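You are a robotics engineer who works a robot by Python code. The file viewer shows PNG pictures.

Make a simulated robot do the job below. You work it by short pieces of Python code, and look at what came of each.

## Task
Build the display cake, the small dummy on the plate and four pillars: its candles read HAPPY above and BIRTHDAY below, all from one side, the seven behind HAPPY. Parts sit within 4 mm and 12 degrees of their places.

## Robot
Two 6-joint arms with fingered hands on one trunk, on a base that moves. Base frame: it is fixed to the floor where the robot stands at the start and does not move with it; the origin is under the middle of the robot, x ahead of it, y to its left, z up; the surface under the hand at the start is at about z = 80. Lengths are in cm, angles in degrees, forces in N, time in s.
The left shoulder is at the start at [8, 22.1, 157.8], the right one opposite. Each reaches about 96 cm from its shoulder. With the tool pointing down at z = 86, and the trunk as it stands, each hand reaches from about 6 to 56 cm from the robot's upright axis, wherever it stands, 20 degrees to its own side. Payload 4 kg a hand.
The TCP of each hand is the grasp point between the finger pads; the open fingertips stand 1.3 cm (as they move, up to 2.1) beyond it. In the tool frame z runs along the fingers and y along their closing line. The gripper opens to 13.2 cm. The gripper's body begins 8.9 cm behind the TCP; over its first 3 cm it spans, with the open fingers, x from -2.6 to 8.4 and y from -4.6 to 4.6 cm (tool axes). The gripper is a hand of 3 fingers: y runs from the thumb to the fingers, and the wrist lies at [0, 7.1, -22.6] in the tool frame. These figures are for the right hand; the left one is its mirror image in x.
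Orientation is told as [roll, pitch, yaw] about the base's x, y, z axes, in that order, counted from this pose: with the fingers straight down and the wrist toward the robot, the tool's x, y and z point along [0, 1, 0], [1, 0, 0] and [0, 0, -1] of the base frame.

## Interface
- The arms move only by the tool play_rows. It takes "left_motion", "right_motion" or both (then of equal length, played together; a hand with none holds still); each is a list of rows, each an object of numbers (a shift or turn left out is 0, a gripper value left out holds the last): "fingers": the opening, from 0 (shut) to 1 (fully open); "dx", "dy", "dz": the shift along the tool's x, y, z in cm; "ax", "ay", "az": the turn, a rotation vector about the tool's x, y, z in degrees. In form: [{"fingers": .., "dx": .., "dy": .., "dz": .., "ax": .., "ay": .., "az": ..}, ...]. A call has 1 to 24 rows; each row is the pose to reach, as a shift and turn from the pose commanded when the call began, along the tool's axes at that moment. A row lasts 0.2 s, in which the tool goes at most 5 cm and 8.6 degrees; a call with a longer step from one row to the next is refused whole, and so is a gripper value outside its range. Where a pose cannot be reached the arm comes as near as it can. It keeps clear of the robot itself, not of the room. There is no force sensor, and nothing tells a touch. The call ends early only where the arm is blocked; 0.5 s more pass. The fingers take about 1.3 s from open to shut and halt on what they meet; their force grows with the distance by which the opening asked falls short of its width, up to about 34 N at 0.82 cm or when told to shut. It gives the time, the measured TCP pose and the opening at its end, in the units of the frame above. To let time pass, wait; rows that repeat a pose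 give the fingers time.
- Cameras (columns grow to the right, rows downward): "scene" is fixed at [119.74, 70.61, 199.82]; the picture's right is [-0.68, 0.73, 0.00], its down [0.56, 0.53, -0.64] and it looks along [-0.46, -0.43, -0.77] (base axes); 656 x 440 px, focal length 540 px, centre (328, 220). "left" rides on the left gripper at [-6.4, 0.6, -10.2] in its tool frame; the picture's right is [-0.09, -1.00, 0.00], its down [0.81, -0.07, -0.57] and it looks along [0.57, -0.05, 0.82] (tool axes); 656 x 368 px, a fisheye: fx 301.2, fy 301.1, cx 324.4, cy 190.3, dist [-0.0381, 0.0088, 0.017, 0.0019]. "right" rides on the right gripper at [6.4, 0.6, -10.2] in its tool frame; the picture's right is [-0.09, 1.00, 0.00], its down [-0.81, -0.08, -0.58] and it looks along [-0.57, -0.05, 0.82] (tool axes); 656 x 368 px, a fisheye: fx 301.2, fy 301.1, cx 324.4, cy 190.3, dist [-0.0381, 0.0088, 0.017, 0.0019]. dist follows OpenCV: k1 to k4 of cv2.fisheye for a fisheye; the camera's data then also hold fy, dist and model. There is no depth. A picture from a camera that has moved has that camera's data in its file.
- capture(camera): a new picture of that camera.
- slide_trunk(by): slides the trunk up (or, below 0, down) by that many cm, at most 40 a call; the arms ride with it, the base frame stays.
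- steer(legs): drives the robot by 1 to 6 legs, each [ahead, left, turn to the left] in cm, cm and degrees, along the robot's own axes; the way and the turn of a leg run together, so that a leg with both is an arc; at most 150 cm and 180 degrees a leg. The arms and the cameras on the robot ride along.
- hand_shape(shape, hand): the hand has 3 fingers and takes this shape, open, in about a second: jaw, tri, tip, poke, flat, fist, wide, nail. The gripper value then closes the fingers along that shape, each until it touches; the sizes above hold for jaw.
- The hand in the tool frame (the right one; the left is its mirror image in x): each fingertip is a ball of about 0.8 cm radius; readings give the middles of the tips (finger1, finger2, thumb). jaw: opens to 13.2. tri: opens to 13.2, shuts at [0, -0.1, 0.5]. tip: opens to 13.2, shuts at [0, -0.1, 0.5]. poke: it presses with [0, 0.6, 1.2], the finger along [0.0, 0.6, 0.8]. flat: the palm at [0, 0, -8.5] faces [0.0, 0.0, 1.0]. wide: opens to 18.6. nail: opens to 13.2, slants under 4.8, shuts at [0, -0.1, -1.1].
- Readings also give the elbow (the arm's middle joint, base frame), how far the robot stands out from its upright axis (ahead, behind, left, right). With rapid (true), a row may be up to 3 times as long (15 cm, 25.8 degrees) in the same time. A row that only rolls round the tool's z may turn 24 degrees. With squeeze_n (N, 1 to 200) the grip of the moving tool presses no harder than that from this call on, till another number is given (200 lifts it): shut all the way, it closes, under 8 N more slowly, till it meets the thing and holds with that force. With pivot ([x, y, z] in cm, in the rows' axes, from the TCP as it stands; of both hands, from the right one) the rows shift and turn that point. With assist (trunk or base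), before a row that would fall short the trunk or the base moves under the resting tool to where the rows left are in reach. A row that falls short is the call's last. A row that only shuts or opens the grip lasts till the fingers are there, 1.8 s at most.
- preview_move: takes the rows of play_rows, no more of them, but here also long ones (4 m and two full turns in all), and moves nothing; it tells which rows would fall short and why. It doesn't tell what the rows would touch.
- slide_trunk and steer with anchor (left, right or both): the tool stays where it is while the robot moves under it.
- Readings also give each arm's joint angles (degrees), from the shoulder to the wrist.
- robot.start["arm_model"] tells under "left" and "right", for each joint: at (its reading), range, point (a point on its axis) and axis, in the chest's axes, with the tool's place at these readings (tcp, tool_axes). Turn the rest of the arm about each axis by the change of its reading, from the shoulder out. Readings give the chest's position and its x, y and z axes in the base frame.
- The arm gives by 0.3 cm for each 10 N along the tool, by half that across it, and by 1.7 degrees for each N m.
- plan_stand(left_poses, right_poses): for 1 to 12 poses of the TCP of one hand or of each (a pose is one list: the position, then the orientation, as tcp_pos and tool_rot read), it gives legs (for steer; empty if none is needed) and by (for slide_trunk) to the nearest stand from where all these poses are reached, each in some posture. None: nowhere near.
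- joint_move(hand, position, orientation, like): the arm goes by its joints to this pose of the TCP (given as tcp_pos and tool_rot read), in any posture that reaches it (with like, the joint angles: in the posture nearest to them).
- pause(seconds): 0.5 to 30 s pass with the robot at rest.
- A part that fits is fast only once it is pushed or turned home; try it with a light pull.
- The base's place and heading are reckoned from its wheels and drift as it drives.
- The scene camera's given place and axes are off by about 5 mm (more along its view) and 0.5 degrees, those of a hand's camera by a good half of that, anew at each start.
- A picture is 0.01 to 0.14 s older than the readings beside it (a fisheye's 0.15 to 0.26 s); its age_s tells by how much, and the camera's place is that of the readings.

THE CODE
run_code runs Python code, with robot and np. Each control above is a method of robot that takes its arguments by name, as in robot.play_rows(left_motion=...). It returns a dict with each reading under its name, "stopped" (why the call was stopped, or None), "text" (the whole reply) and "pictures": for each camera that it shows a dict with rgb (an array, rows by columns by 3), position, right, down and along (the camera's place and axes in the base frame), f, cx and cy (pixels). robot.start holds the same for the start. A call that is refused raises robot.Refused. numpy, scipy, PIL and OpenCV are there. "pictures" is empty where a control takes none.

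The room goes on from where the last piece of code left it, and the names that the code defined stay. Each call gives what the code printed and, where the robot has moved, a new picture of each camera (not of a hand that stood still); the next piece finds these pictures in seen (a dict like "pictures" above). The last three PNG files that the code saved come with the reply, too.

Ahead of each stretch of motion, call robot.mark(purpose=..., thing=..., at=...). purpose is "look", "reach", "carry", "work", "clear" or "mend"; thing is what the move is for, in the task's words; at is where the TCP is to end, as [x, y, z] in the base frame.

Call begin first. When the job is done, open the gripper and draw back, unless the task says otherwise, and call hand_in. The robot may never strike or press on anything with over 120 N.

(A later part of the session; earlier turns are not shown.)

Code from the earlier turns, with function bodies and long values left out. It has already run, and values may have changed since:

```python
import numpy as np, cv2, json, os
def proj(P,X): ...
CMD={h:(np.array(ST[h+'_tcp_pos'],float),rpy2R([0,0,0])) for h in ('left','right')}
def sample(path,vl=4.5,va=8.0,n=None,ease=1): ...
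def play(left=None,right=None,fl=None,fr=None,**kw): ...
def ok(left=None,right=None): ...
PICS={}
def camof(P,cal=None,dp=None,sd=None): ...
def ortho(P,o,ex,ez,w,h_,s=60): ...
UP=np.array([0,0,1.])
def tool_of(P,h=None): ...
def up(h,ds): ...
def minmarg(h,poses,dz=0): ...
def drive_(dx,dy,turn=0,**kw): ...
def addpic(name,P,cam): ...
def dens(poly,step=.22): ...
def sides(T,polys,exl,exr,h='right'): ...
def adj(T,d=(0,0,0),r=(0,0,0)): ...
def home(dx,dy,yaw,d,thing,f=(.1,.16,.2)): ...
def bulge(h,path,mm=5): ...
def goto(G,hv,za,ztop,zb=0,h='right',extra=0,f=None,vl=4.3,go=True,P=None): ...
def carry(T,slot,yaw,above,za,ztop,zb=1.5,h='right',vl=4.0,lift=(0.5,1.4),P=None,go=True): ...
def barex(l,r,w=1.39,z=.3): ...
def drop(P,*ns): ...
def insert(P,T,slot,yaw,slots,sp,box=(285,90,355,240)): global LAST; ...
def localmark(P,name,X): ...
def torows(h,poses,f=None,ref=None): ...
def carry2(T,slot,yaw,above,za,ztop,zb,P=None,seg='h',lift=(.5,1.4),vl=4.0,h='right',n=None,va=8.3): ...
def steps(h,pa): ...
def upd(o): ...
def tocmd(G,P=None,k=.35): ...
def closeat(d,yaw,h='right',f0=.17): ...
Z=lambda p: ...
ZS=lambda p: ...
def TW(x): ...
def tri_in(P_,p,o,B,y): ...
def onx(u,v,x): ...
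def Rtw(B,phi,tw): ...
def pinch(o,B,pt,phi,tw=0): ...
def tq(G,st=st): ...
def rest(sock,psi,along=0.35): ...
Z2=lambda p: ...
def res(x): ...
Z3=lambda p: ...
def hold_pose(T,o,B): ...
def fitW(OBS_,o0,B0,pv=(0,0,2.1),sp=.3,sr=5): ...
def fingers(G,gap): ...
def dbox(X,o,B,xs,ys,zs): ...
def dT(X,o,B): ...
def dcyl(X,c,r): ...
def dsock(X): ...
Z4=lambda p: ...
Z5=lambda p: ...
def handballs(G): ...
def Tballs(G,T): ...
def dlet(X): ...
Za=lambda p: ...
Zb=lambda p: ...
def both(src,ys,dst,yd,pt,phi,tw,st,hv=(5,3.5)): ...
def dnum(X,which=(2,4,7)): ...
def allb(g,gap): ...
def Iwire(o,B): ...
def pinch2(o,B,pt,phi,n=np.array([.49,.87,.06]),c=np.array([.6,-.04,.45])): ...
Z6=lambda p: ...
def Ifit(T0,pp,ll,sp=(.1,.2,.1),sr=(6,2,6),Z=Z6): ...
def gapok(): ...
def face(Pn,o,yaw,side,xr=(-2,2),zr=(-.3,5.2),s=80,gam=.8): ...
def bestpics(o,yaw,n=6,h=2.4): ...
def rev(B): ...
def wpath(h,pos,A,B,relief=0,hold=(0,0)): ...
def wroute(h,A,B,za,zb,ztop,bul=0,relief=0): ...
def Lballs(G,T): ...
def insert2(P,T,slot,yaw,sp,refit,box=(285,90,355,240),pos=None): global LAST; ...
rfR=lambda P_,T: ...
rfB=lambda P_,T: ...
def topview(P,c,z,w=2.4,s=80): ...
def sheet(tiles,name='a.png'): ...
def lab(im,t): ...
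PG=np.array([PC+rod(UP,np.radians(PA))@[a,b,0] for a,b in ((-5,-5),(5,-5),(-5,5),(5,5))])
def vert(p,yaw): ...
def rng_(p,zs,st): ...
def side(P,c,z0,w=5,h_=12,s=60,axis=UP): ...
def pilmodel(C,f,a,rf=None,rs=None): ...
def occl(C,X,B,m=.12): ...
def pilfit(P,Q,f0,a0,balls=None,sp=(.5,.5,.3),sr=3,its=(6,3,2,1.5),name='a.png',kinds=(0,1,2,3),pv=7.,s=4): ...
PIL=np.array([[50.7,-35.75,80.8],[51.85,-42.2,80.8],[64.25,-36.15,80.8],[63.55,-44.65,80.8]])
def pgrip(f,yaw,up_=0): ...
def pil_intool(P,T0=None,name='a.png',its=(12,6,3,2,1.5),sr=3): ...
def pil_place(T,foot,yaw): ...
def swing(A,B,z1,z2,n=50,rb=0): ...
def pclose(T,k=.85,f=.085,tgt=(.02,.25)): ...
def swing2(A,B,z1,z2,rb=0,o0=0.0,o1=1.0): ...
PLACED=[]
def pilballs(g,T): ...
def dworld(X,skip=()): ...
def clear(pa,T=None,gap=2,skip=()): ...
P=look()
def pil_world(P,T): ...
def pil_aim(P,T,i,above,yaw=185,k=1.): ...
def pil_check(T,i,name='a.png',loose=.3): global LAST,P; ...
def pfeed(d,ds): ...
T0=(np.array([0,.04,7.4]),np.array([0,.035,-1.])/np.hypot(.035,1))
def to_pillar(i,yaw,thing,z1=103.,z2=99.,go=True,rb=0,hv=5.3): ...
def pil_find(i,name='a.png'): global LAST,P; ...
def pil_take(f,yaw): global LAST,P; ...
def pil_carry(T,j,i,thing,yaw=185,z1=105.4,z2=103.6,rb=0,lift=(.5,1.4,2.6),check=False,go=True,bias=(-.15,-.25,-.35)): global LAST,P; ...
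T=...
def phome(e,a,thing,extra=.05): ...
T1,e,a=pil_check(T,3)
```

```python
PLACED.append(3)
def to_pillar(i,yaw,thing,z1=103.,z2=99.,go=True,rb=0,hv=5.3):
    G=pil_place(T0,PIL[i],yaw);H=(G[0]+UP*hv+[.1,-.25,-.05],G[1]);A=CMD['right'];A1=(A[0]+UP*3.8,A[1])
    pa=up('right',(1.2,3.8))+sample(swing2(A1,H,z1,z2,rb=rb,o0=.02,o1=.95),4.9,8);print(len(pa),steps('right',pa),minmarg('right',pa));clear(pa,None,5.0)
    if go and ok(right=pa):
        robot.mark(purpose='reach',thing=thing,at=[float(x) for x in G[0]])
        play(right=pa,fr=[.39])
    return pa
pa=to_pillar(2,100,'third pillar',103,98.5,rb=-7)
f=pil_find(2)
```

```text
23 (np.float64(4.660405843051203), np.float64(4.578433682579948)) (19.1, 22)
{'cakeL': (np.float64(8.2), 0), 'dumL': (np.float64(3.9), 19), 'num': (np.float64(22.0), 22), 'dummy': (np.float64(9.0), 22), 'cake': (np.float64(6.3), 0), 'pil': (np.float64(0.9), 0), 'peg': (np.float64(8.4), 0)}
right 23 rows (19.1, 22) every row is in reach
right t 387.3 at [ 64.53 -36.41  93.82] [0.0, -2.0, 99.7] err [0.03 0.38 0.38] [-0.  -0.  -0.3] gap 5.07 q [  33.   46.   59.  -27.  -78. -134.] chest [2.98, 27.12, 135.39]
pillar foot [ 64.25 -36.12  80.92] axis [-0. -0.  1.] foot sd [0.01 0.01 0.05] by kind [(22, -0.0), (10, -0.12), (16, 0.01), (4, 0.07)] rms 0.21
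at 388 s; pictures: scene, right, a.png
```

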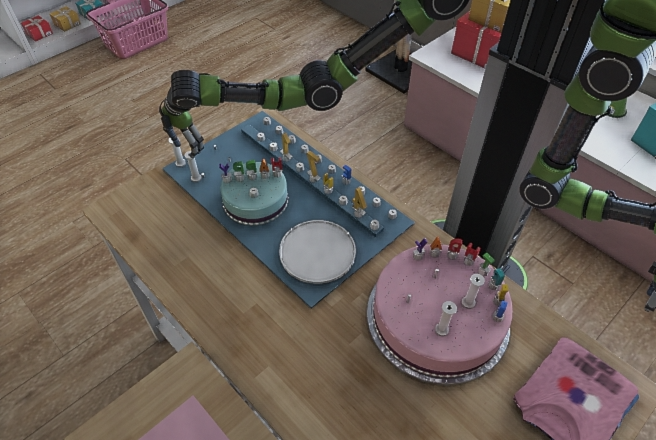

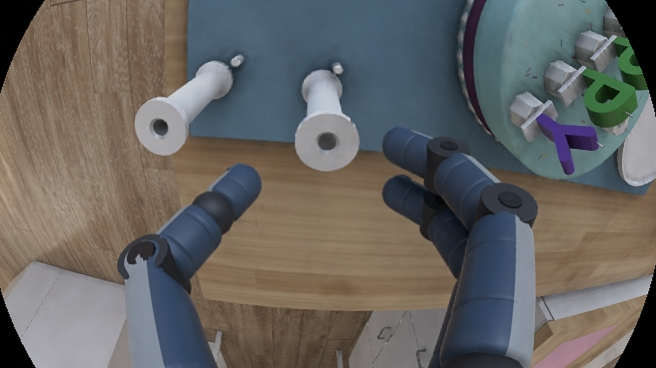

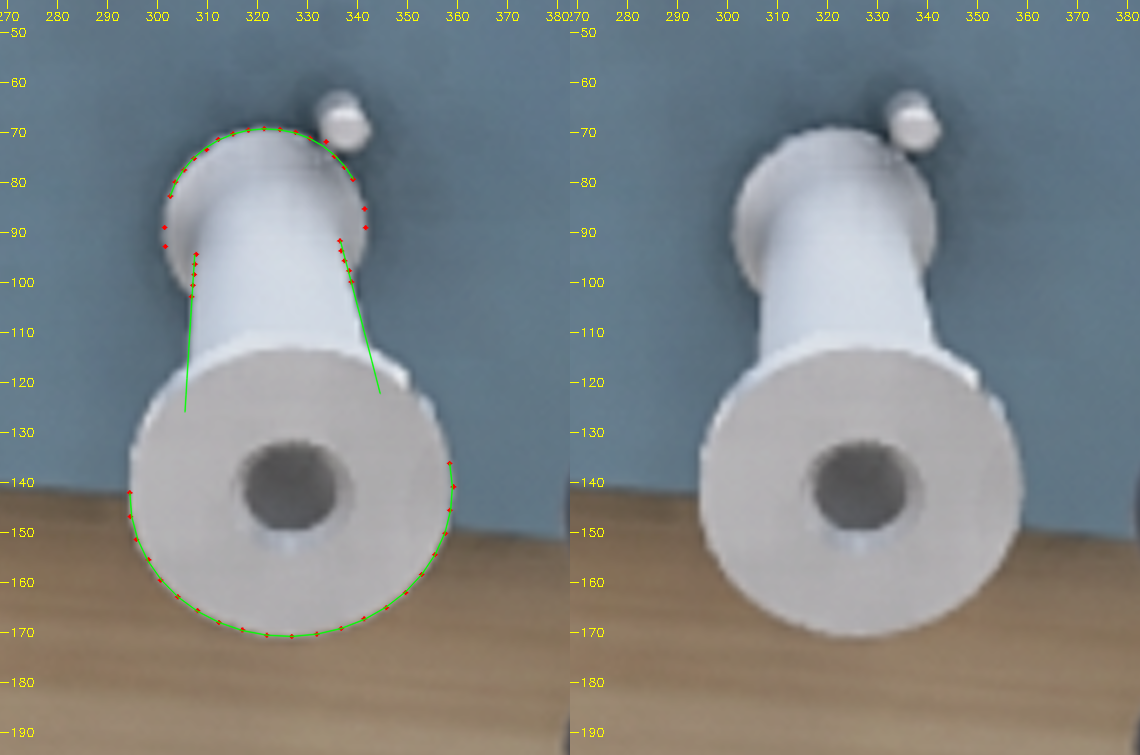

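```python
f3,_=pilfit(P,camof(P),PIL[3],UP,sr=.3,its=(6,3,2,1.5),balls=fingers(tool_of(P),5.2),name=None)
T=pil_take(f,100)
pil_carry(T,2,0,'third pillar',rb=-2,go=False)
```

```text
pillar foot [ 63.62 -44.74  80.84] axis [ 0. -0.  1.] foot sd [0.01 0.02 0.05] by kind [(22, 0.01), (18, -0.11), (16, 0.04), (4, 0.11)] rms 0.21
move [-0.33  0.04 -5.35]
right t 389.3 at [ 64.03 -36.62  88.23] [0.2, -2.0, 100.2] err [-0.14  0.14  0.13] [-0.04  0.21 -0.11] gap 3.17 q [  33.   44.   52.  -28.  -70. -131.] chest [2.98, 27.11, 135.39]
pillar foot [-0.11  0.2   7.32] axis [-0.    0.03 -1.  ] foot sd [0.01 0.01 0.03] by kind [(19, 0.03), (20, -0.1), (16, -0.01), (4, 0.2)] rms 0.31
shaft at [-0.13  0.42  0.4 ]
right t 391.7 at [ 64.12 -36.38  88.29] [0.2, -2.0, 100.2] err [-0.12  0.25  0.19] [-0.04  0.21 -0.11] gap 1.86 q [  33.   44.   53.  -28.  -70. -131.] chest [2.97, 27.12, 135.39]
pillar foot [-0.06 -0.05  7.4 ] axis [ 0.    0.05 -1.  ] foot sd [0.02 0.01 0.05] by kind [(17, 0.01), (12, -0.07), (16, -0.01), (4, 0.12)] rms 0.24
[[1.11, 1.49, 0.44], [-1.2, 1.28, 0.54], [-0.04, -1.55, 0.29]] 1.63
24 (np.float64(4.881024320710978), np.float64(4.457558202583609)) (11.3, 22)
{'cakeL': (np.float64(3.5), 22), 'dumL': (np.float64(4.8), 8), 'num': (np.float64(19.9), 0), 'dummy': (np.float64(7.5), 0), 'cake': (np.float64(3.5), 23), 'pil': (np.float64(1.5), 0), 'peg': (np.float64(0.6), 23)}
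at 392 s; pictures: scene, right, a.png
```

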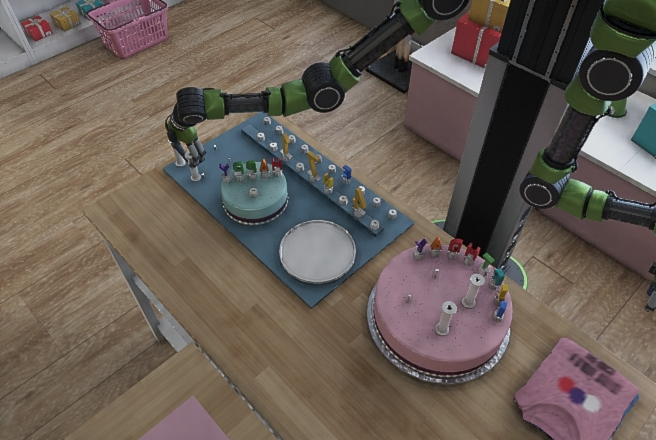

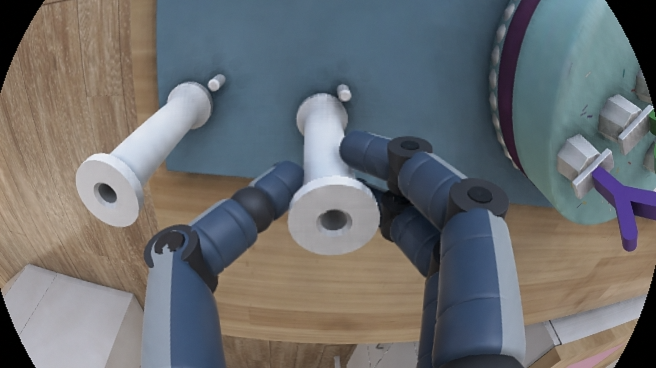

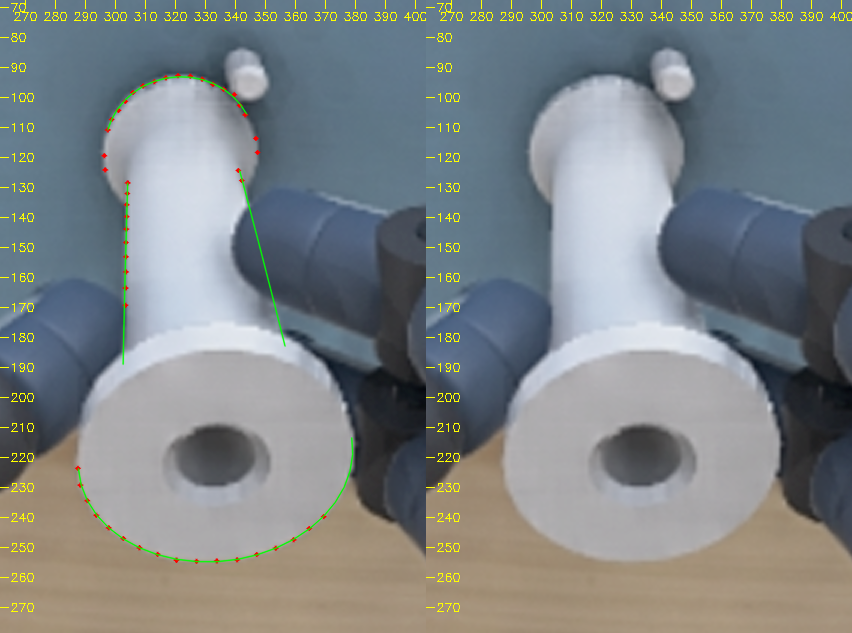

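```python
T=pil_carry(T,2,0,'third pillar',rb=-2,z1=104.5,z2=104,lift=(.6,2.2))
```

```text
23 (np.float64(4.866546344047275), np.float64(4.457558202583593)) (11.0, 21)
{'cakeL': (np.float64(3.5), 21), 'dumL': (np.float64(4.3), 7), 'num': (np.float64(19.9), 0), 'dummy': (np.float64(7.5), 0), 'cake': (np.float64(3.5), 22), 'pil': (np.float64(1.5), 0), 'peg': (np.float64(0.6), 22)}
right 23 rows (11.0, 21) every row is in reach
right t 398.2 at [ 49.74  40.38 101.22] [0.3, -2.7, -175.4] err [0.26 0.41 0.11] [-0.09 -0.09 -0.39] gap 1.54 q [ -47.   27.  106.  -25. -102. -150.] chest [3.0, 27.4, 135.4]
R127 specks 24 marks 24 rms 0.2 DP [ 0.06  0.03 -0.14  0.05 -0.05  0.08] sd [0.06 0.04 0.04]
pillar foot [ 0.07 -0.18  7.38] axis [-0.01  0.06 -1.  ] foot sd [0.02 0.01 0.06] by kind [(14, -0.01), (10, -0.03), (16, -0.02), (4, 0.11)] rms 0.27
foot-peg [ 0.36 -0.12  1.13] axis [-0.01  0.02  1.  ] gap 1.54
at 399 s; pictures: scene, right, a.png
```

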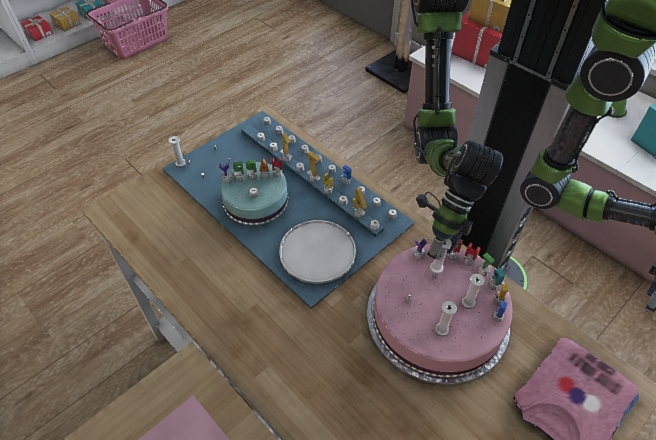

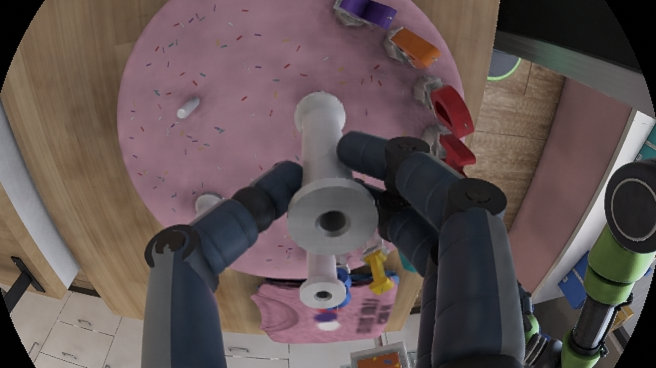

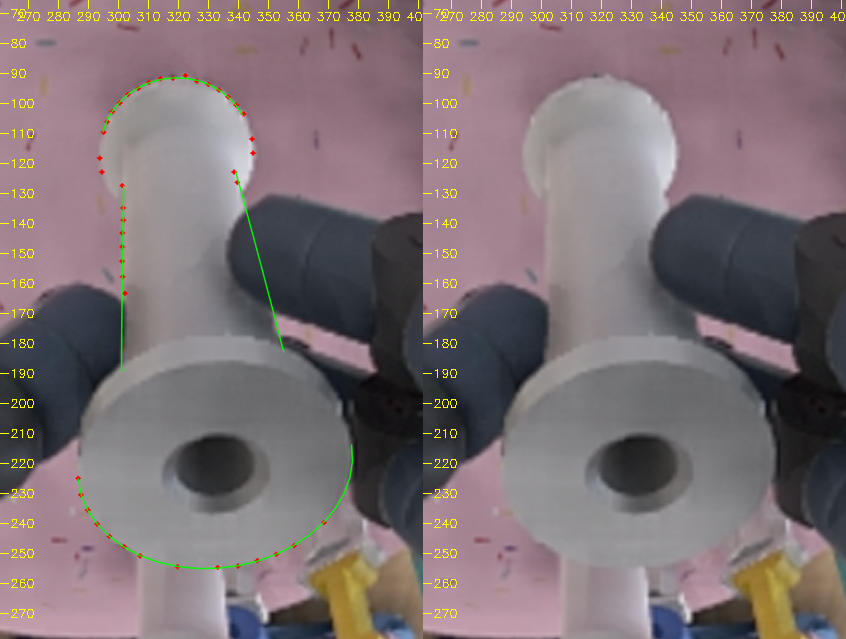

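```python
pil_aim(P,T,0,.45)
T,e,a=pil_check(T,0,name=None)
if np.linalg.norm(e[:2])<.35 and e[2]>.03:
    pfeed(-.7*e,(0,.25,.6,1.2))
    T,e,a=pil_check(T,0)
```

```text
move [-0.26 -0.   -0.68] [0.93 0.84 0.19]
right t 399.6 at [ 49.37  40.26 100.73] [-0.8, -3.5, -175.2] err [0.14 0.3  0.3 ] [-0.   -0.04 -0.44] gap 1.54 q [ -47.   26.  107.  -23. -102. -149.] chest [2.99, 27.4, 135.4]
R128 specks 23 marks 23 rms 0.15 DP [ 0.03  0.08 -0.15  0.06  0.04  0.04] sd [0.06 0.05 0.04]
pillar foot [ 0.08 -0.19  7.35] axis [-0.01  0.06 -1.  ] foot sd [0.02 0.01 0.06] by kind [(16, 0.0), (8, 0.01), (16, -0.03), (4, 0.18)] rms 0.28
foot-peg [-0.16  0.01  0.48] axis [ 0.   -0.01  1.  ] gap 1.54
right t 401.3 at [49.47 40.33 99.4 ] [-0.9, -3.5, -175.2] err [0.13 0.37 0.17] [ 0.1  -0.03 -0.45] gap 1.53 q [ -47.   25.  106.  -23. -100. -149.] chest [2.99, 27.39, 135.4]
R129 specks 23 marks 23 rms 0.21 DP [ 0.1   0.12 -0.11 -0.    0.04  0.04] sd [0.05 0.04 0.03]
pillar foot [ 0.06 -0.19  7.43] axis [-0.02  0.06 -1.  ] foot sd [0.02 0.01 0.06] by kind [(16, -0.01), (9, 0.02), (16, 0.01), (4, 0.1)] rms 0.33
foot-peg [ 0.03  0.09 -0.81] axis [0.01 0.   1.  ] gap 1.53
at 402 s; pictures: scene, right, a.png
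```

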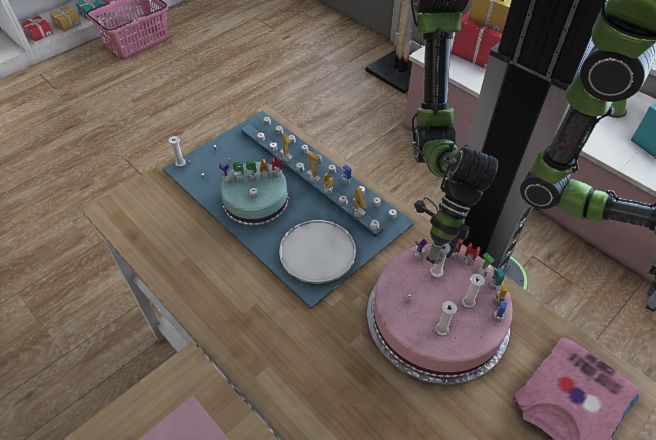

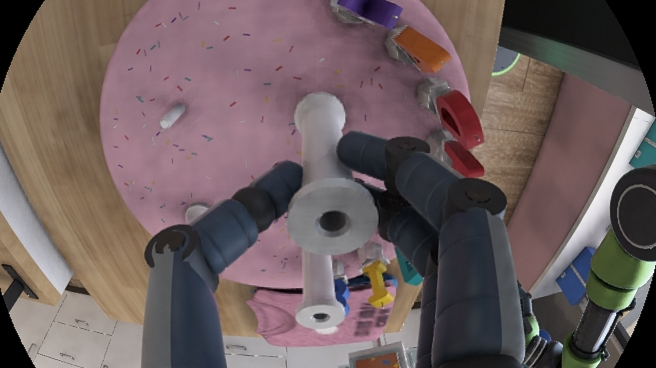

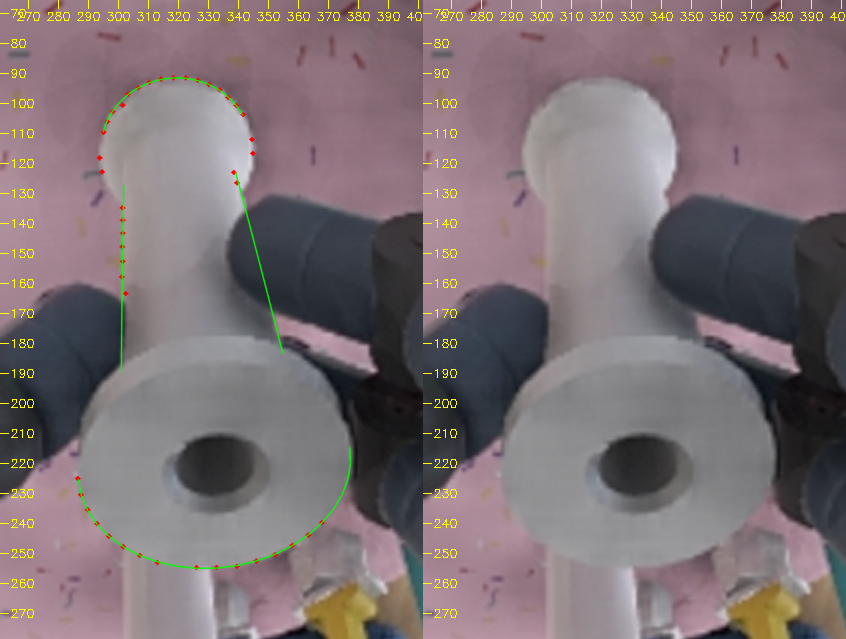

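```python
phome(e,a,'third pillar',extra=.08)
T1,e,a=pil_check(T,0)
PLACED.append(0)
PIL[3]=[63.62,-44.74,80.8]
pa=to_pillar(3,115,'fourth pillar',103,98,rb=-3,go=False)
```

```text
right t 403.2 at [49.34 40.07 97.16] [-0.9, -3.3, -175.2] err [0.05 0.16 0.12] [ 0.12 -0.23 -0.45] gap 1.54 q [ -47.   23.  104.  -23.  -97. -148.] chest [2.98, 27.39, 135.4]
right t 404.7 at [49.41 40.24 97.16] [-0.8, -3.5, -175.2] err [0.12 0.33 0.12] [-0.   -0.04 -0.44] gap 4.74 q [ -47.   23.  104.  -23.  -97. -148.] chest [2.99, 27.39, 135.4]
R130 specks 30 marks 30 rms 0.23 DP [ 0.02  0.1  -0.15  0.04  0.06 -0.02] sd [0.04 0.03 0.03]
pillar foot [-0.01 -0.25  7.27] axis [ 0.    0.06 -1.  ] foot sd [0.01 0.01 0.02] by kind [(21, -0.01), (20, 0.07), (16, -0.09), (4, 0.01)] rms 0.27
foot-peg [-0.05  0.14 -2.92] axis [ 0.   -0.02  1.  ] gap 4.8
23 (np.float64(4.8404819382650945), np.float64(3.775437785652848)) (9.3, 22)
{'cakeL': (np.float64(2.2), 0), 'dumL': (np.float64(5.0), 17), 'num': (np.float64(20.1), 7), 'dummy': (np.float64(10.3), 16), 'cake': (np.float64(6.4), 0), 'pil': (np.float64(0.9), 0), 'peg': (np.float64(6.8), 0)}
at 405 s; pictures: scene, right, a.png
```

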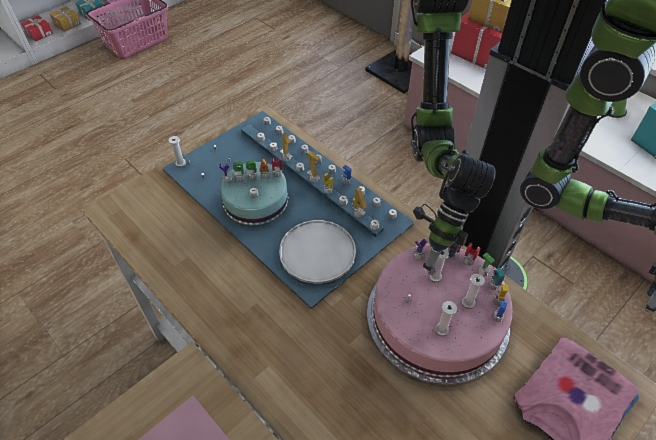

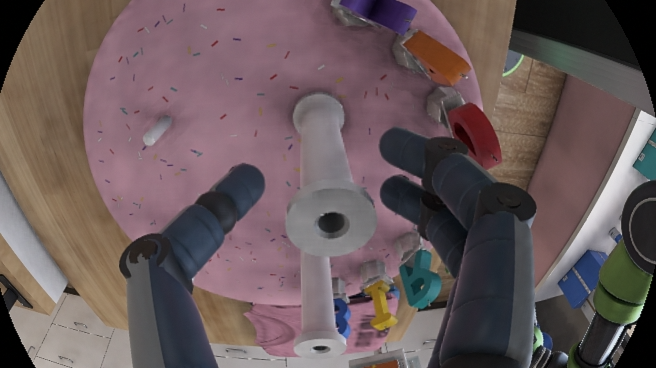

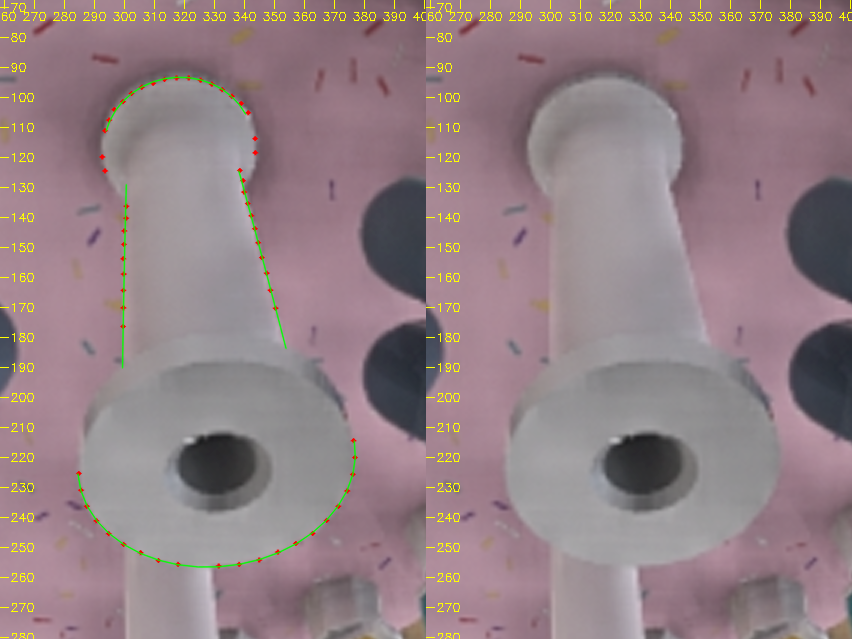

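```python
pa=to_pillar(3,115,'fourth pillar',103,98,rb=-3)
f=pil_find(3)
```

```text
23 (np.float64(4.8404819382650945), np.float64(3.775437785652848)) (9.3, 22)
{'cakeL': (np.float64(2.2), 0), 'dumL': (np.float64(5.0), 17), 'num': (np.float64(20.1), 7), 'dummy': (np.float64(10.3), 16), 'cake': (np.float64(6.4), 0), 'pil': (np.float64(0.9), 0), 'peg': (np.float64(6.8), 0)}
right 23 rows (9.3, 22) every row is in reach
right t 411.1 at [ 63.43 -45.29  93.48] [-0.2, -1.9, 114.7] err [-0.42 -0.03  0.04] [-0.01 -0.23 -0.31] gap 5.09 q [  41.   54.   42.  -16.  -61. -153.] chest [3.05, 27.16, 135.36]
pillar foot [ 63.6  -44.73  80.86] axis [-0. -0.  1.] foot sd [0.02 0.01 0.05] by kind [(22, 0.0), (14, -0.12), (16, -0.0), (4, 0.06)] rms 0.2
at 412 s; pictures: scene, right, a.png
```

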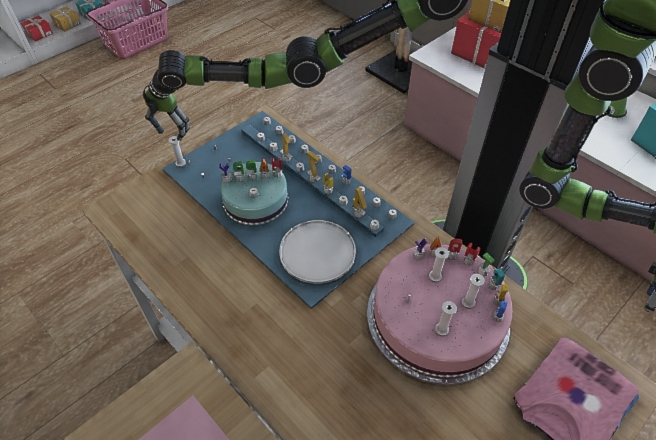

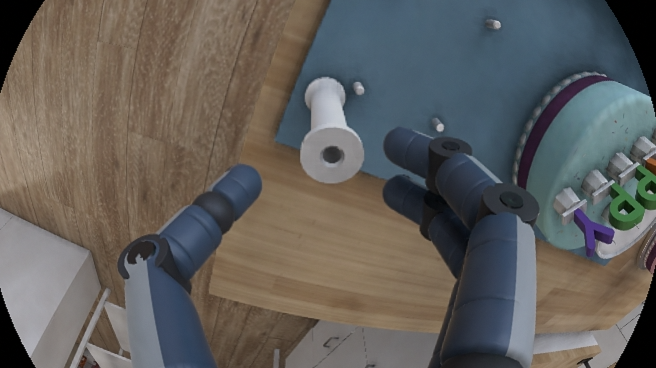

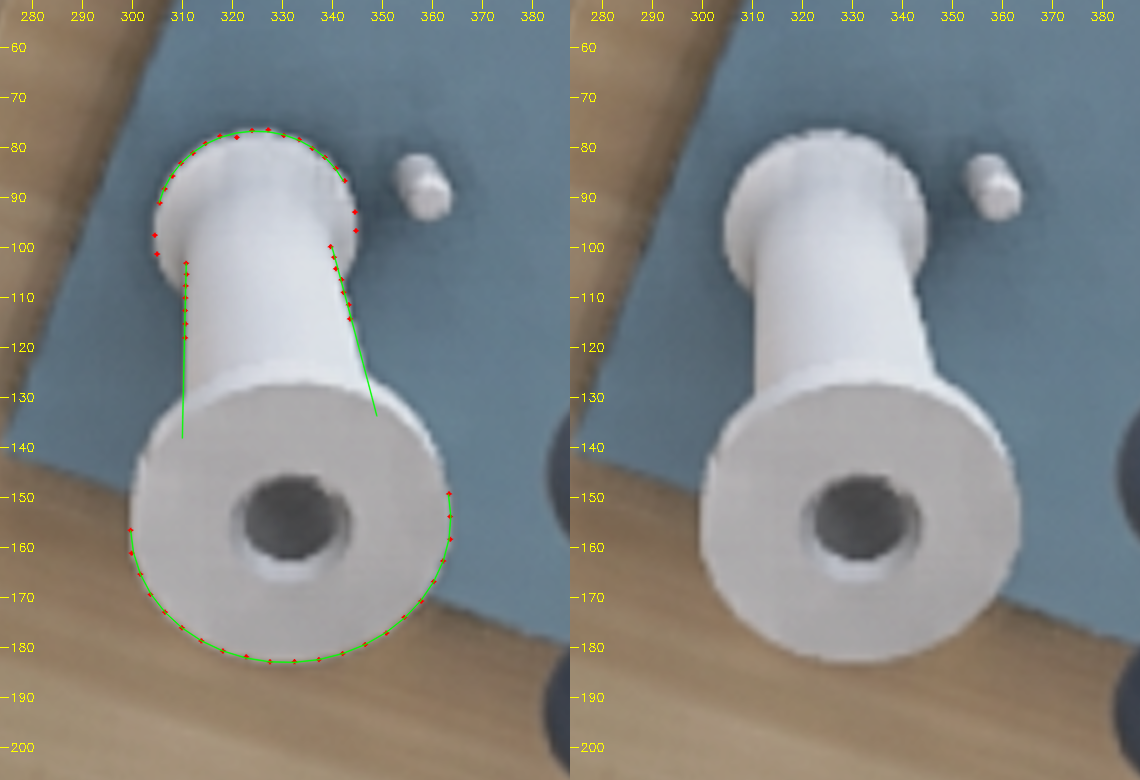

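```python
T=pil_take(f,115)
if T: pil_carry(T,3,1,'fourth pillar',rb=-6,z1=104.5,z2=104,lift=(.6,2.2),go=False)
```

```text
move [ 0.17  0.35 -5.11]
right t 413.2 at [ 63.94 -44.62  88.49] [0.0, -2.0, 114.9] err [-0.07  0.29  0.16] [ 0.01 -0.23 -0.34] gap 3.27 q [  40.   56.   30.  -18.  -52. -149.] chest [3.05, 27.15, 135.36]
pillar foot [ 0.32 -0.12  7.55] axis [ 0.01  0.04 -1.  ] foot sd [0.01 0.01 0.03] by kind [(19, 0.02), (20, -0.07), (16, 0.01), (4, 0.06)] rms 0.25
shaft at [0.36 0.14 0.4 ]
right t 415.2 at [ 63.8  -44.85  88.43] [0.0, -2.0, 114.9] err [-0.02  0.27  0.1 ] [ 0.01 -0.23 -0.34] gap 1.67 q [  40.   56.   30.  -18.  -52. -149.] chest [3.06, 27.15, 135.36]
pillar foot [-0.05 -0.08  7.51] axis [ 0.01  0.04 -1.  ] foot sd [0.02 0.01 0.05] by kind [(17, -0.01), (12, -0.05), (16, 0.13), (4, 0.01)] rms 0.27
[[1.16, 1.41, 0.49], [-1.18, 1.54, 0.53], [0.0, -1.4, 0.29]] 1.64
24 (np.float64(4.819458400843657), np.float64(3.497029267387129)) (4.2, 0)
{'cakeL': (np.float64(10.2), 23), 'dumL': (np.float64(5.7), 9), 'num': (np.float64(24.0), 18), 'dummy': (np.float64(9.2), 10), 'cake': (np.float64(3.5), 23), 'pil': (np.float64(5.3), 23), 'peg': (np.float64(0.6), 23)}
at 416 s; pictures: scene, right, a.png
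```

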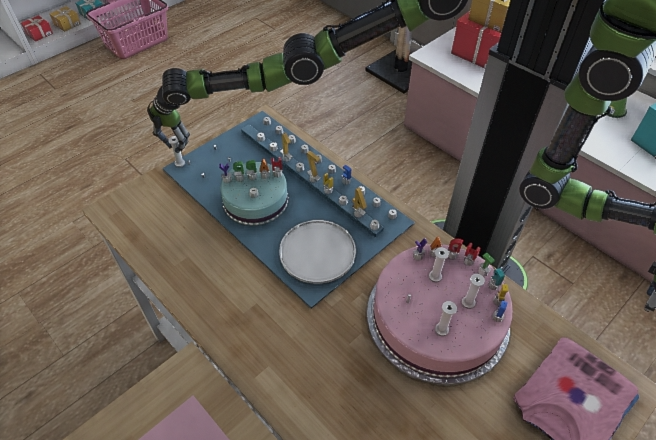

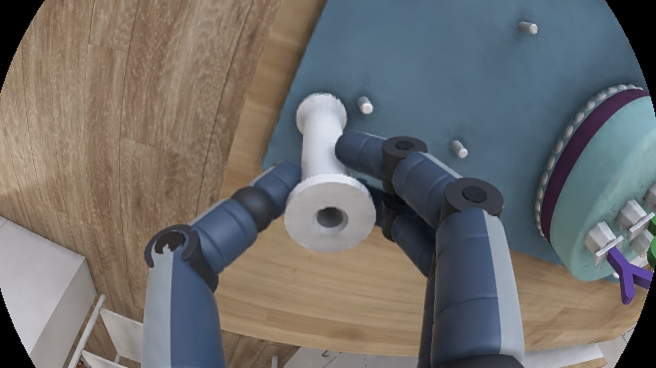

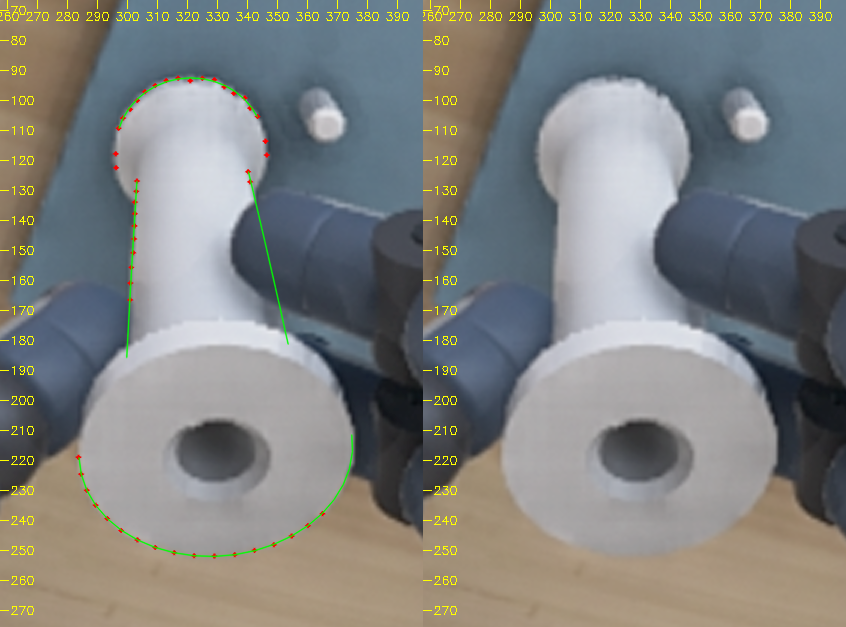

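```python
T=pil_carry(T,3,1,'fourth pillar',rb=-8,z1=104.5,z2=103.5,lift=(.6,2.2),bias=(-.25,-.25,-.3))
```

```text
24 (np.float64(4.754805227615198), np.float64(3.497029267387136)) (4.2, 0)
{'cakeL': (np.float64(10.1), 23), 'dumL': (np.float64(4.6), 9), 'num': (np.float64(22.4), 18), 'dummy': (np.float64(8.6), 11), 'cake': (np.float64(3.6), 23), 'pil': (np.float64(5.2), 23), 'peg': (np.float64(0.7), 23)}
right 24 rows (4.2, 0) every row is in reach
right t 421.8 at [ 59.32  39.69 101.55] [0.5, -2.4, -175.4] err [0.06 0.22 0.27] [-0.02  0.12 -0.39] gap 1.51 q [ -40.   36.   91.  -20.  -94. -153.] chest [2.9, 27.43, 135.45]
R134 specks 17 marks 17 rms 0.12 DP [ 0.01  0.07 -0.21  0.23 -0.01 -0.03] sd [0.08 0.05 0.05]
pillar foot [ 0.06 -0.23  7.49] axis [-0.01  0.06 -1.  ] foot sd [0.02 0.01 0.06] by kind [(15, -0.0), (7, -0.12), (16, 0.0), (4, 0.14)] rms 0.25
foot-peg [ 0.03 -0.09  1.25] axis [-0.02  0.01  1.  ] gap 1.51
at 422 s; pictures: scene, right, a.png
```

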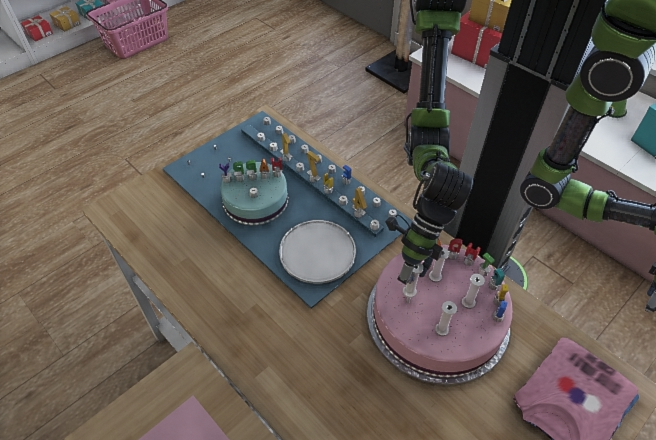

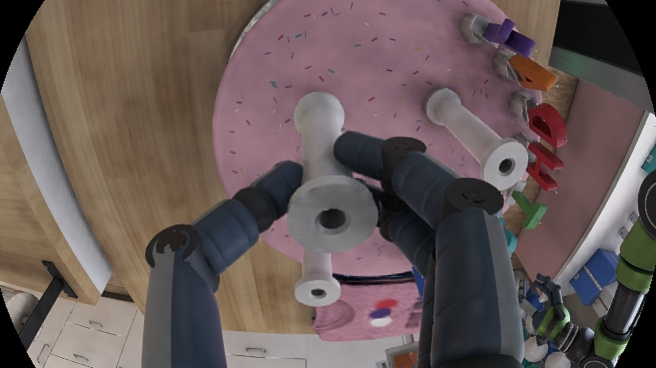

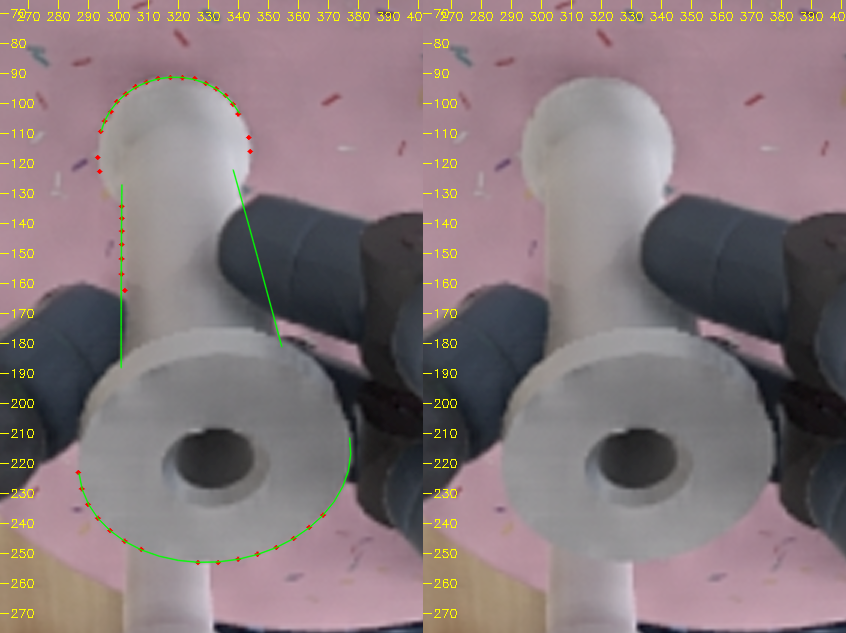

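```python
pil_aim(P,T,1,.4)
T,e,a=pil_check(T,1,name=None)
if np.linalg.norm(e[:2])<.35 and e[2]>.03:
    pfeed(-.7*e,(0.05,.3,.7,1.25))
    T,e,a=pil_check(T,1)
```

```text
move [ 0.15  0.   -0.85] [0.71 1.32 0.37]
right t 423.2 at [ 59.62  39.87 100.71] [-0.4, -3.2, -174.8] err [0.21 0.39 0.29] [ 0.1  -0.32 -0.21] gap 1.51 q [ -39.   36.   90.  -19.  -93. -153.] chest [2.9, 27.43, 135.45]
R135 specks 20 marks 20 rms 0.15 DP [-0.    0.06 -0.19  0.2  -0.04 -0.  ] sd [0.06 0.04 0.04]
pillar foot [ 0.05 -0.24  7.52] axis [-0.01  0.06 -1.  ] foot sd [0.02 0.01 0.06] by kind [(15, 0.01), (10, -0.17), (16, 0.0), (4, 0.19)] rms 0.21
foot-peg [0.2  0.16 0.36] axis [-0.01  0.    1.  ] gap 1.51
right t 425.0 at [59.37 39.75 99.44] [-0.4, -3.2, -174.8] err [0.1  0.39 0.27] [ 0.1  -0.32 -0.21] gap 1.51 q [ -39.   34.   90.  -19.  -91. -153.] chest [2.9, 27.43, 135.45]
R136 specks 15 marks 15 rms 0.15 DP [ 0.04  0.1  -0.23  0.08 -0.06  0.11] sd [0.06 0.05 0.04]
pillar foot [ 0.04 -0.22  7.52] axis [-0.01  0.06 -1.  ] foot sd [0.02 0.01 0.06] by kind [(14, -0.03), (9, 0.0), (16, 0.03), (4, 0.22)] rms 0.28
foot-peg [ 0.02  0.04 -0.97] axis [-0.01  0.    1.  ] gap 1.51
at 426 s; pictures: scene, right, a.png
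```

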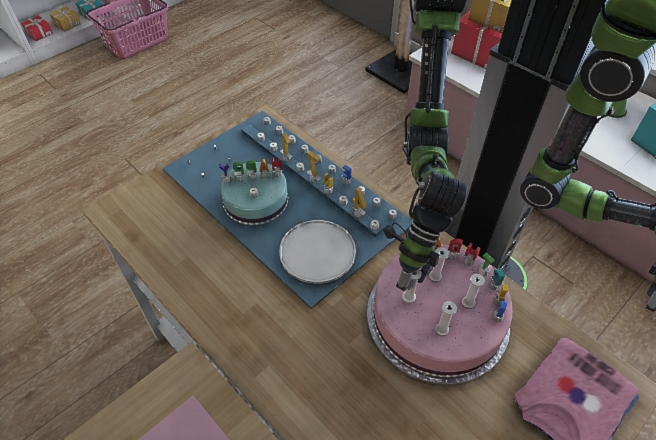

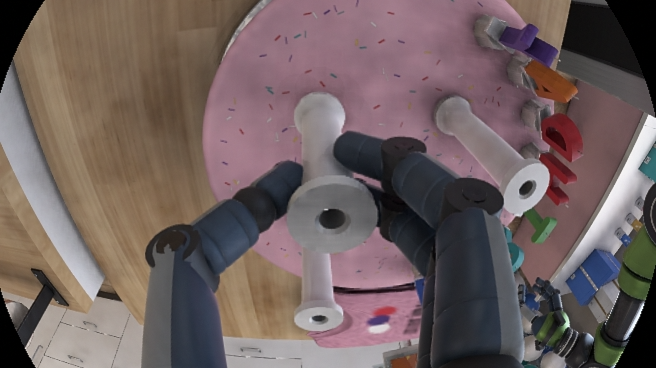

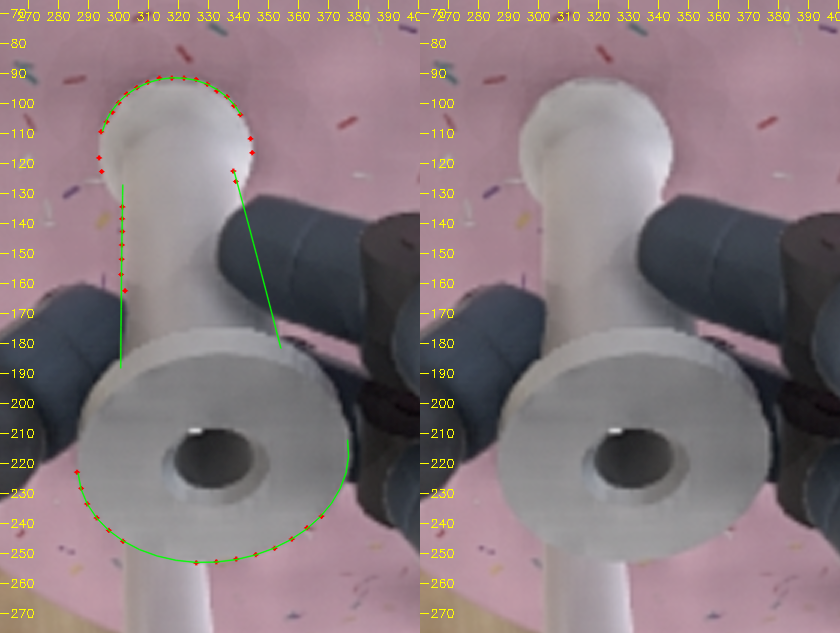

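```python
phome(e,a,'fourth pillar',extra=.08)
T1,e,a=pil_check(T,1)
PLACED.append(1)
# which stored pictures show the plate
PLC=np.array([59.3,10.15,82.5])
for n,P_ in PICS.items():
    if n[0] not in'RL' : continue
    Q=camof(P_);t=np.arange(12)*np.pi/6;X=PLC+10.24*np.c_[np.cos(t),np.sin(t),0*t];u=proj(Q,X);d=X-Q['position']
    v=(u[:,0]>5)&(u[:,0]<650)&(u[:,1]>5)&(u[:,1]<363)&(d@Q['along']>0)&(np.hypot(u[:,0]-324,u[:,1]-190)<335)
    if v.sum()>=3:
        j=np.linalg.norm(d,axis=1).argmin();print(n,v.sum(),Q['position'].round(0),'near %.0f elev %.0f vis %d'%(np.linalg.norm(d[j]),np.degrees(np.arcsin(-d[j,2]/np.linalg.norm(d[j]))),v[j]),end=' | ')
```

```text
right t 426.7 at [59.31 39.59 97.32] [-0.2, -3.5, -174.8] err [0.01 0.27 0.18] [-0.13 -0.04 -0.2 ] gap 1.51 q [ -39.   33.   88.  -19.  -89. -152.] chest [2.9, 27.43, 135.45]
right t 428.2 at [59.31 39.59 97.34] [-0.3, -3.3, -174.8] err [0.01 0.27 0.2 ] [-0.01 -0.23 -0.2 ] gap 4.8 q [ -39.   33.   88.  -19.  -89. -152.] chest [2.89, 27.43, 135.45]
R137 specks 18 marks 18 rms 0.17 DP [ 0.06  0.18 -0.16  0.12 -0.09  0.02] sd [0.05 0.03 0.03]
pillar foot [-0.18 -0.17  7.53] axis [ 0.01  0.06 -1.  ] foot sd [0.01 0.01 0.02] by kind [(19, -0.03), (19, 0.0), (16, 0.05), (4, 0.12)] rms 0.29
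foot-peg [-0.08  0.13 -2.99] axis [ 0.   -0.02  1.  ] gap 4.79
R1 12 [ 54. -25. 109.] near 37 elev 46 vis 1 | R2 12 [ 31. -42. 100.] near 52 elev 20 vis 1 | R3 12 [ 31. -42.  95.] near 51 elev 14 vis 1 | R4 12 [ 31. -42.  94.] near 51 elev 14 vis 1 | R5 12 [ 31. -42.  99.] near 52 elev 19 vis 1 | R6 12 [ 64. -24. 104.] near 32 elev 42 vis 1 | R7 12 [ 65. -23. 103.] near 31 elev 41 vis 1 | R8 12 [ 65. -23. 102.] near 30 elev 39 vis 1 | R9 12 [ 65. -23. 101.] near 30 elev 38 vis 1 | R10 12 [ 39. -36. 101.] near 44 elev 24 vis 1 | R11 12 [ 39. -36.  95.] near 42 elev 18 vis 1 | R12 12 [ 57. -20. 104.] near 30 elev 47 vis 1 | R13 12 [ 57. -20. 104.] near 30 elev 47 vis 1 | R14 12 [ 57. -20. 102.] near 28 elev 45 vis 1 | R15 12 [ 58. -20. 101.] near 27 elev 44 vis 1 | R16 12 [ 58. -20. 110.] near 34 elev 55 vis 1 | R17 12 [ 45. -24. 108.] near 37 elev 44 vis 1 | L18 12 [ 19.  63. 114.] near 65 elev 29 vis 1 | R19 12 [ 45. -23. 108.] near 37 elev 44 vis 1 | R20 12 [ 40. -22. 102.] near 34 elev 35 vis 1 | R21 10 [ 40. -22.  96.] near 31 elev 26 vis 1 | R22 12 [ 58. -21. 105.] near 31 elev 47 vis 1 | R23 12 [ 59. -22. 103.] near 30 elev 44 vis 1 | R24 12 [ 58. -22. 102.] near 29 elev 42 vis 1 | R25 12 [ 31. -35. 101.] near 47 elev 24 vis 1 | R26 12 [ 31. -35.  96.] near 45 elev 18 vis 1 | R31 12 [ 33.  -3. 101.] near 27 elev 45 vis 1 | R32 11 [33. -3. 96.] near 24 elev 35 vis 1 | R36 12 [ 32. -17. 100.] near 33 elev 31 vis 1 | R37 12 [ 33. -16.  93.] near 30 elev 22 vis 1 | R41 11 [ 33.   2. 101.] near 25 elev 47 vis 1 | R42 8 [33.  2. 96.] near 22 elev 38 vis 1 | R43 12 [ 64. -27. 110.] near 39 elev 45 vis 1 | R44 12 [ 65. -26. 105.] near 35 elev 41 vis 1 | R45 12 [ 65. -26. 104.] near 34 elev 39 vis 1 | R46 12 [ 65. -26. 103.] near 34 elev 38 vis 1 | R47 12 [ 41.  -3. 102.] near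 24 elev 57 vis 1 | R48 12 [41. -4. 98.] near 20 elev 49 vis 1 | R49 12 [ 68. -28. 109.] near 39 elev 43 vis 1 | R50 12 [ 68. -28. 109.] near 39 elev 43 vis 1 | R51 12 [ 68. -29. 105.] near 37 elev 37 vis 1 | R52 12 [ 68. -29. 104.] near 37 elev 36 vis 1 | R53 12 [ 68. -29. 103.] near 36 elev 34 vis 1 | R54 12 [ 32. -28. 100.] near 41 elev 25 vis 1 | R55 8 [ 32. -28.  95.] near 39 elev 19 vis 1 | R61 7 [ 34.   9. 102.] near 25 elev 52 vis 1 | R62 6 [34.  9. 97.] near 21 elev 43 vis 1 | R63 6 [34.  9. 97.] near 21 elev 43 vis 1 | R80 9 [ 38.   7. 100.] near 21 elev 56 vis 1 | R81 8 [39.  7. 95.] near 17 elev 50 vis 1 | R82 8 [39.  7. 95.] near 17 elev 50 vis 1 | R83 4 [ 36.  52. 106.] near 44 elev 32 vis 0 | R90 12 [ 46.  58. 111.] near 49 elev 35 vis 1 | R91 12 [ 46.  58. 106.] near 47 elev 31 vis 1 | R92 12 [ 46.  58. 106.] near 46 elev 30 vis 1 | R93 12 [ 46.  58. 105.] near 46 elev 29 vis 1 | R94 12 [ 46.  58. 104.] near 46 elev 29 vis 1 | R95 12 [ 31. -25.  95.] near 37 elev 20 vis 1 | R96 12 [ 32. -26.  91.] near 36 elev 14 vis 1 | R97 12 [ 32. -26.  91.] near 36 elev 13 vis 1 | R116 4 [ 45. -42. 104.] near 49 elev 26 vis 1 | R124 5 [ 58. -37. 104.] near 43 elev 30 vis 1 | R131 7 [ 57. -48. 104.] near 52 elev 24 vis 1 | R132 6 [ 58. -47.  99.] near 50 elev 19 vis 1 | R133 6 [ 58. -47.  99.] near 50 elev 19 vis 1 |
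at 429 s; pictures: scene, right, a.png
```

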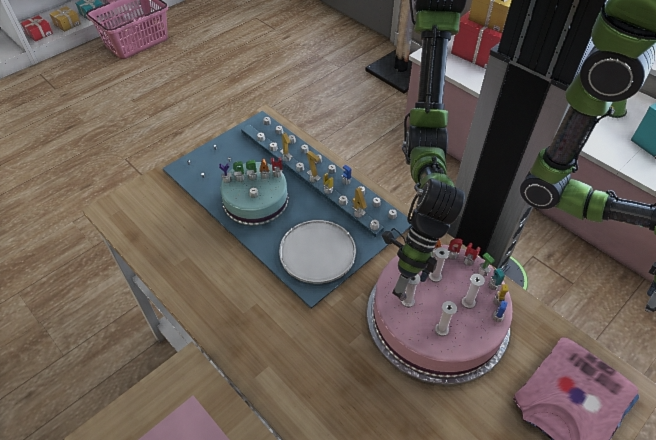

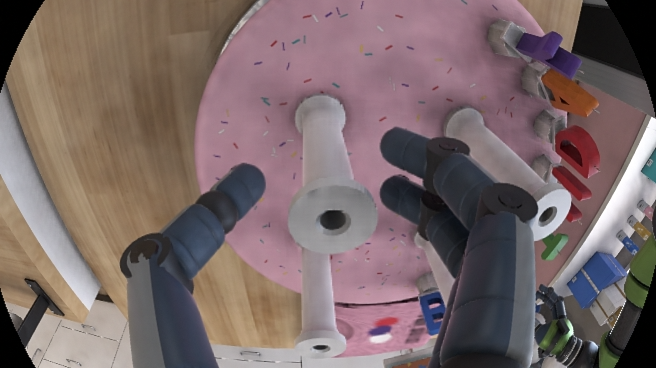

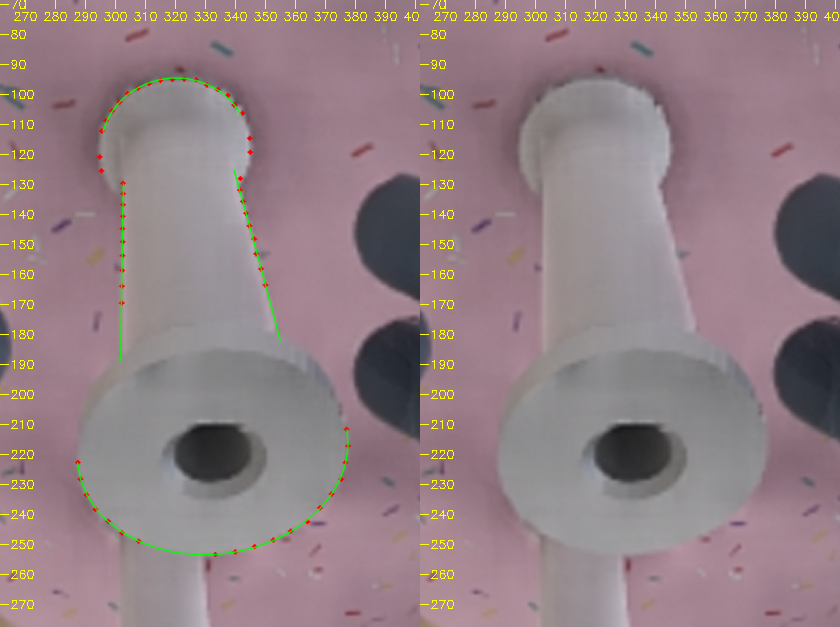

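```python
def persp(P,c,w,h_,s):
    "view toward c, upright, w x h_ cm at c"
    Q=camof(P);d=np.array(c)-Q['position'];d/=np.linalg.norm(d);ex=np.cross(d,UP);ex/=np.linalg.norm(ex);ez=np.cross(ex,d)
    im=ortho(P,c,ex,ez,w,h_,s);im=(255*(im/255.)**.8).astype(np.uint8);cv2.putText(im,P['name'],(3,14),0,.5,(255,255,0),1);return im
sheet([[persp(PICS[n],PLC,26,20,26) for n in r] for r in (('R81','R62'),('R48','R42'))],'a.png')
sheet([[persp(PICS[n],PLC,26,10,26) for n in r] for r in (('R37','R96'),('R4','R11'),('R21','R26'),('R94','R32'))],'b.png')
```

```text
at 429 s; pictures: a.png, b.png
```

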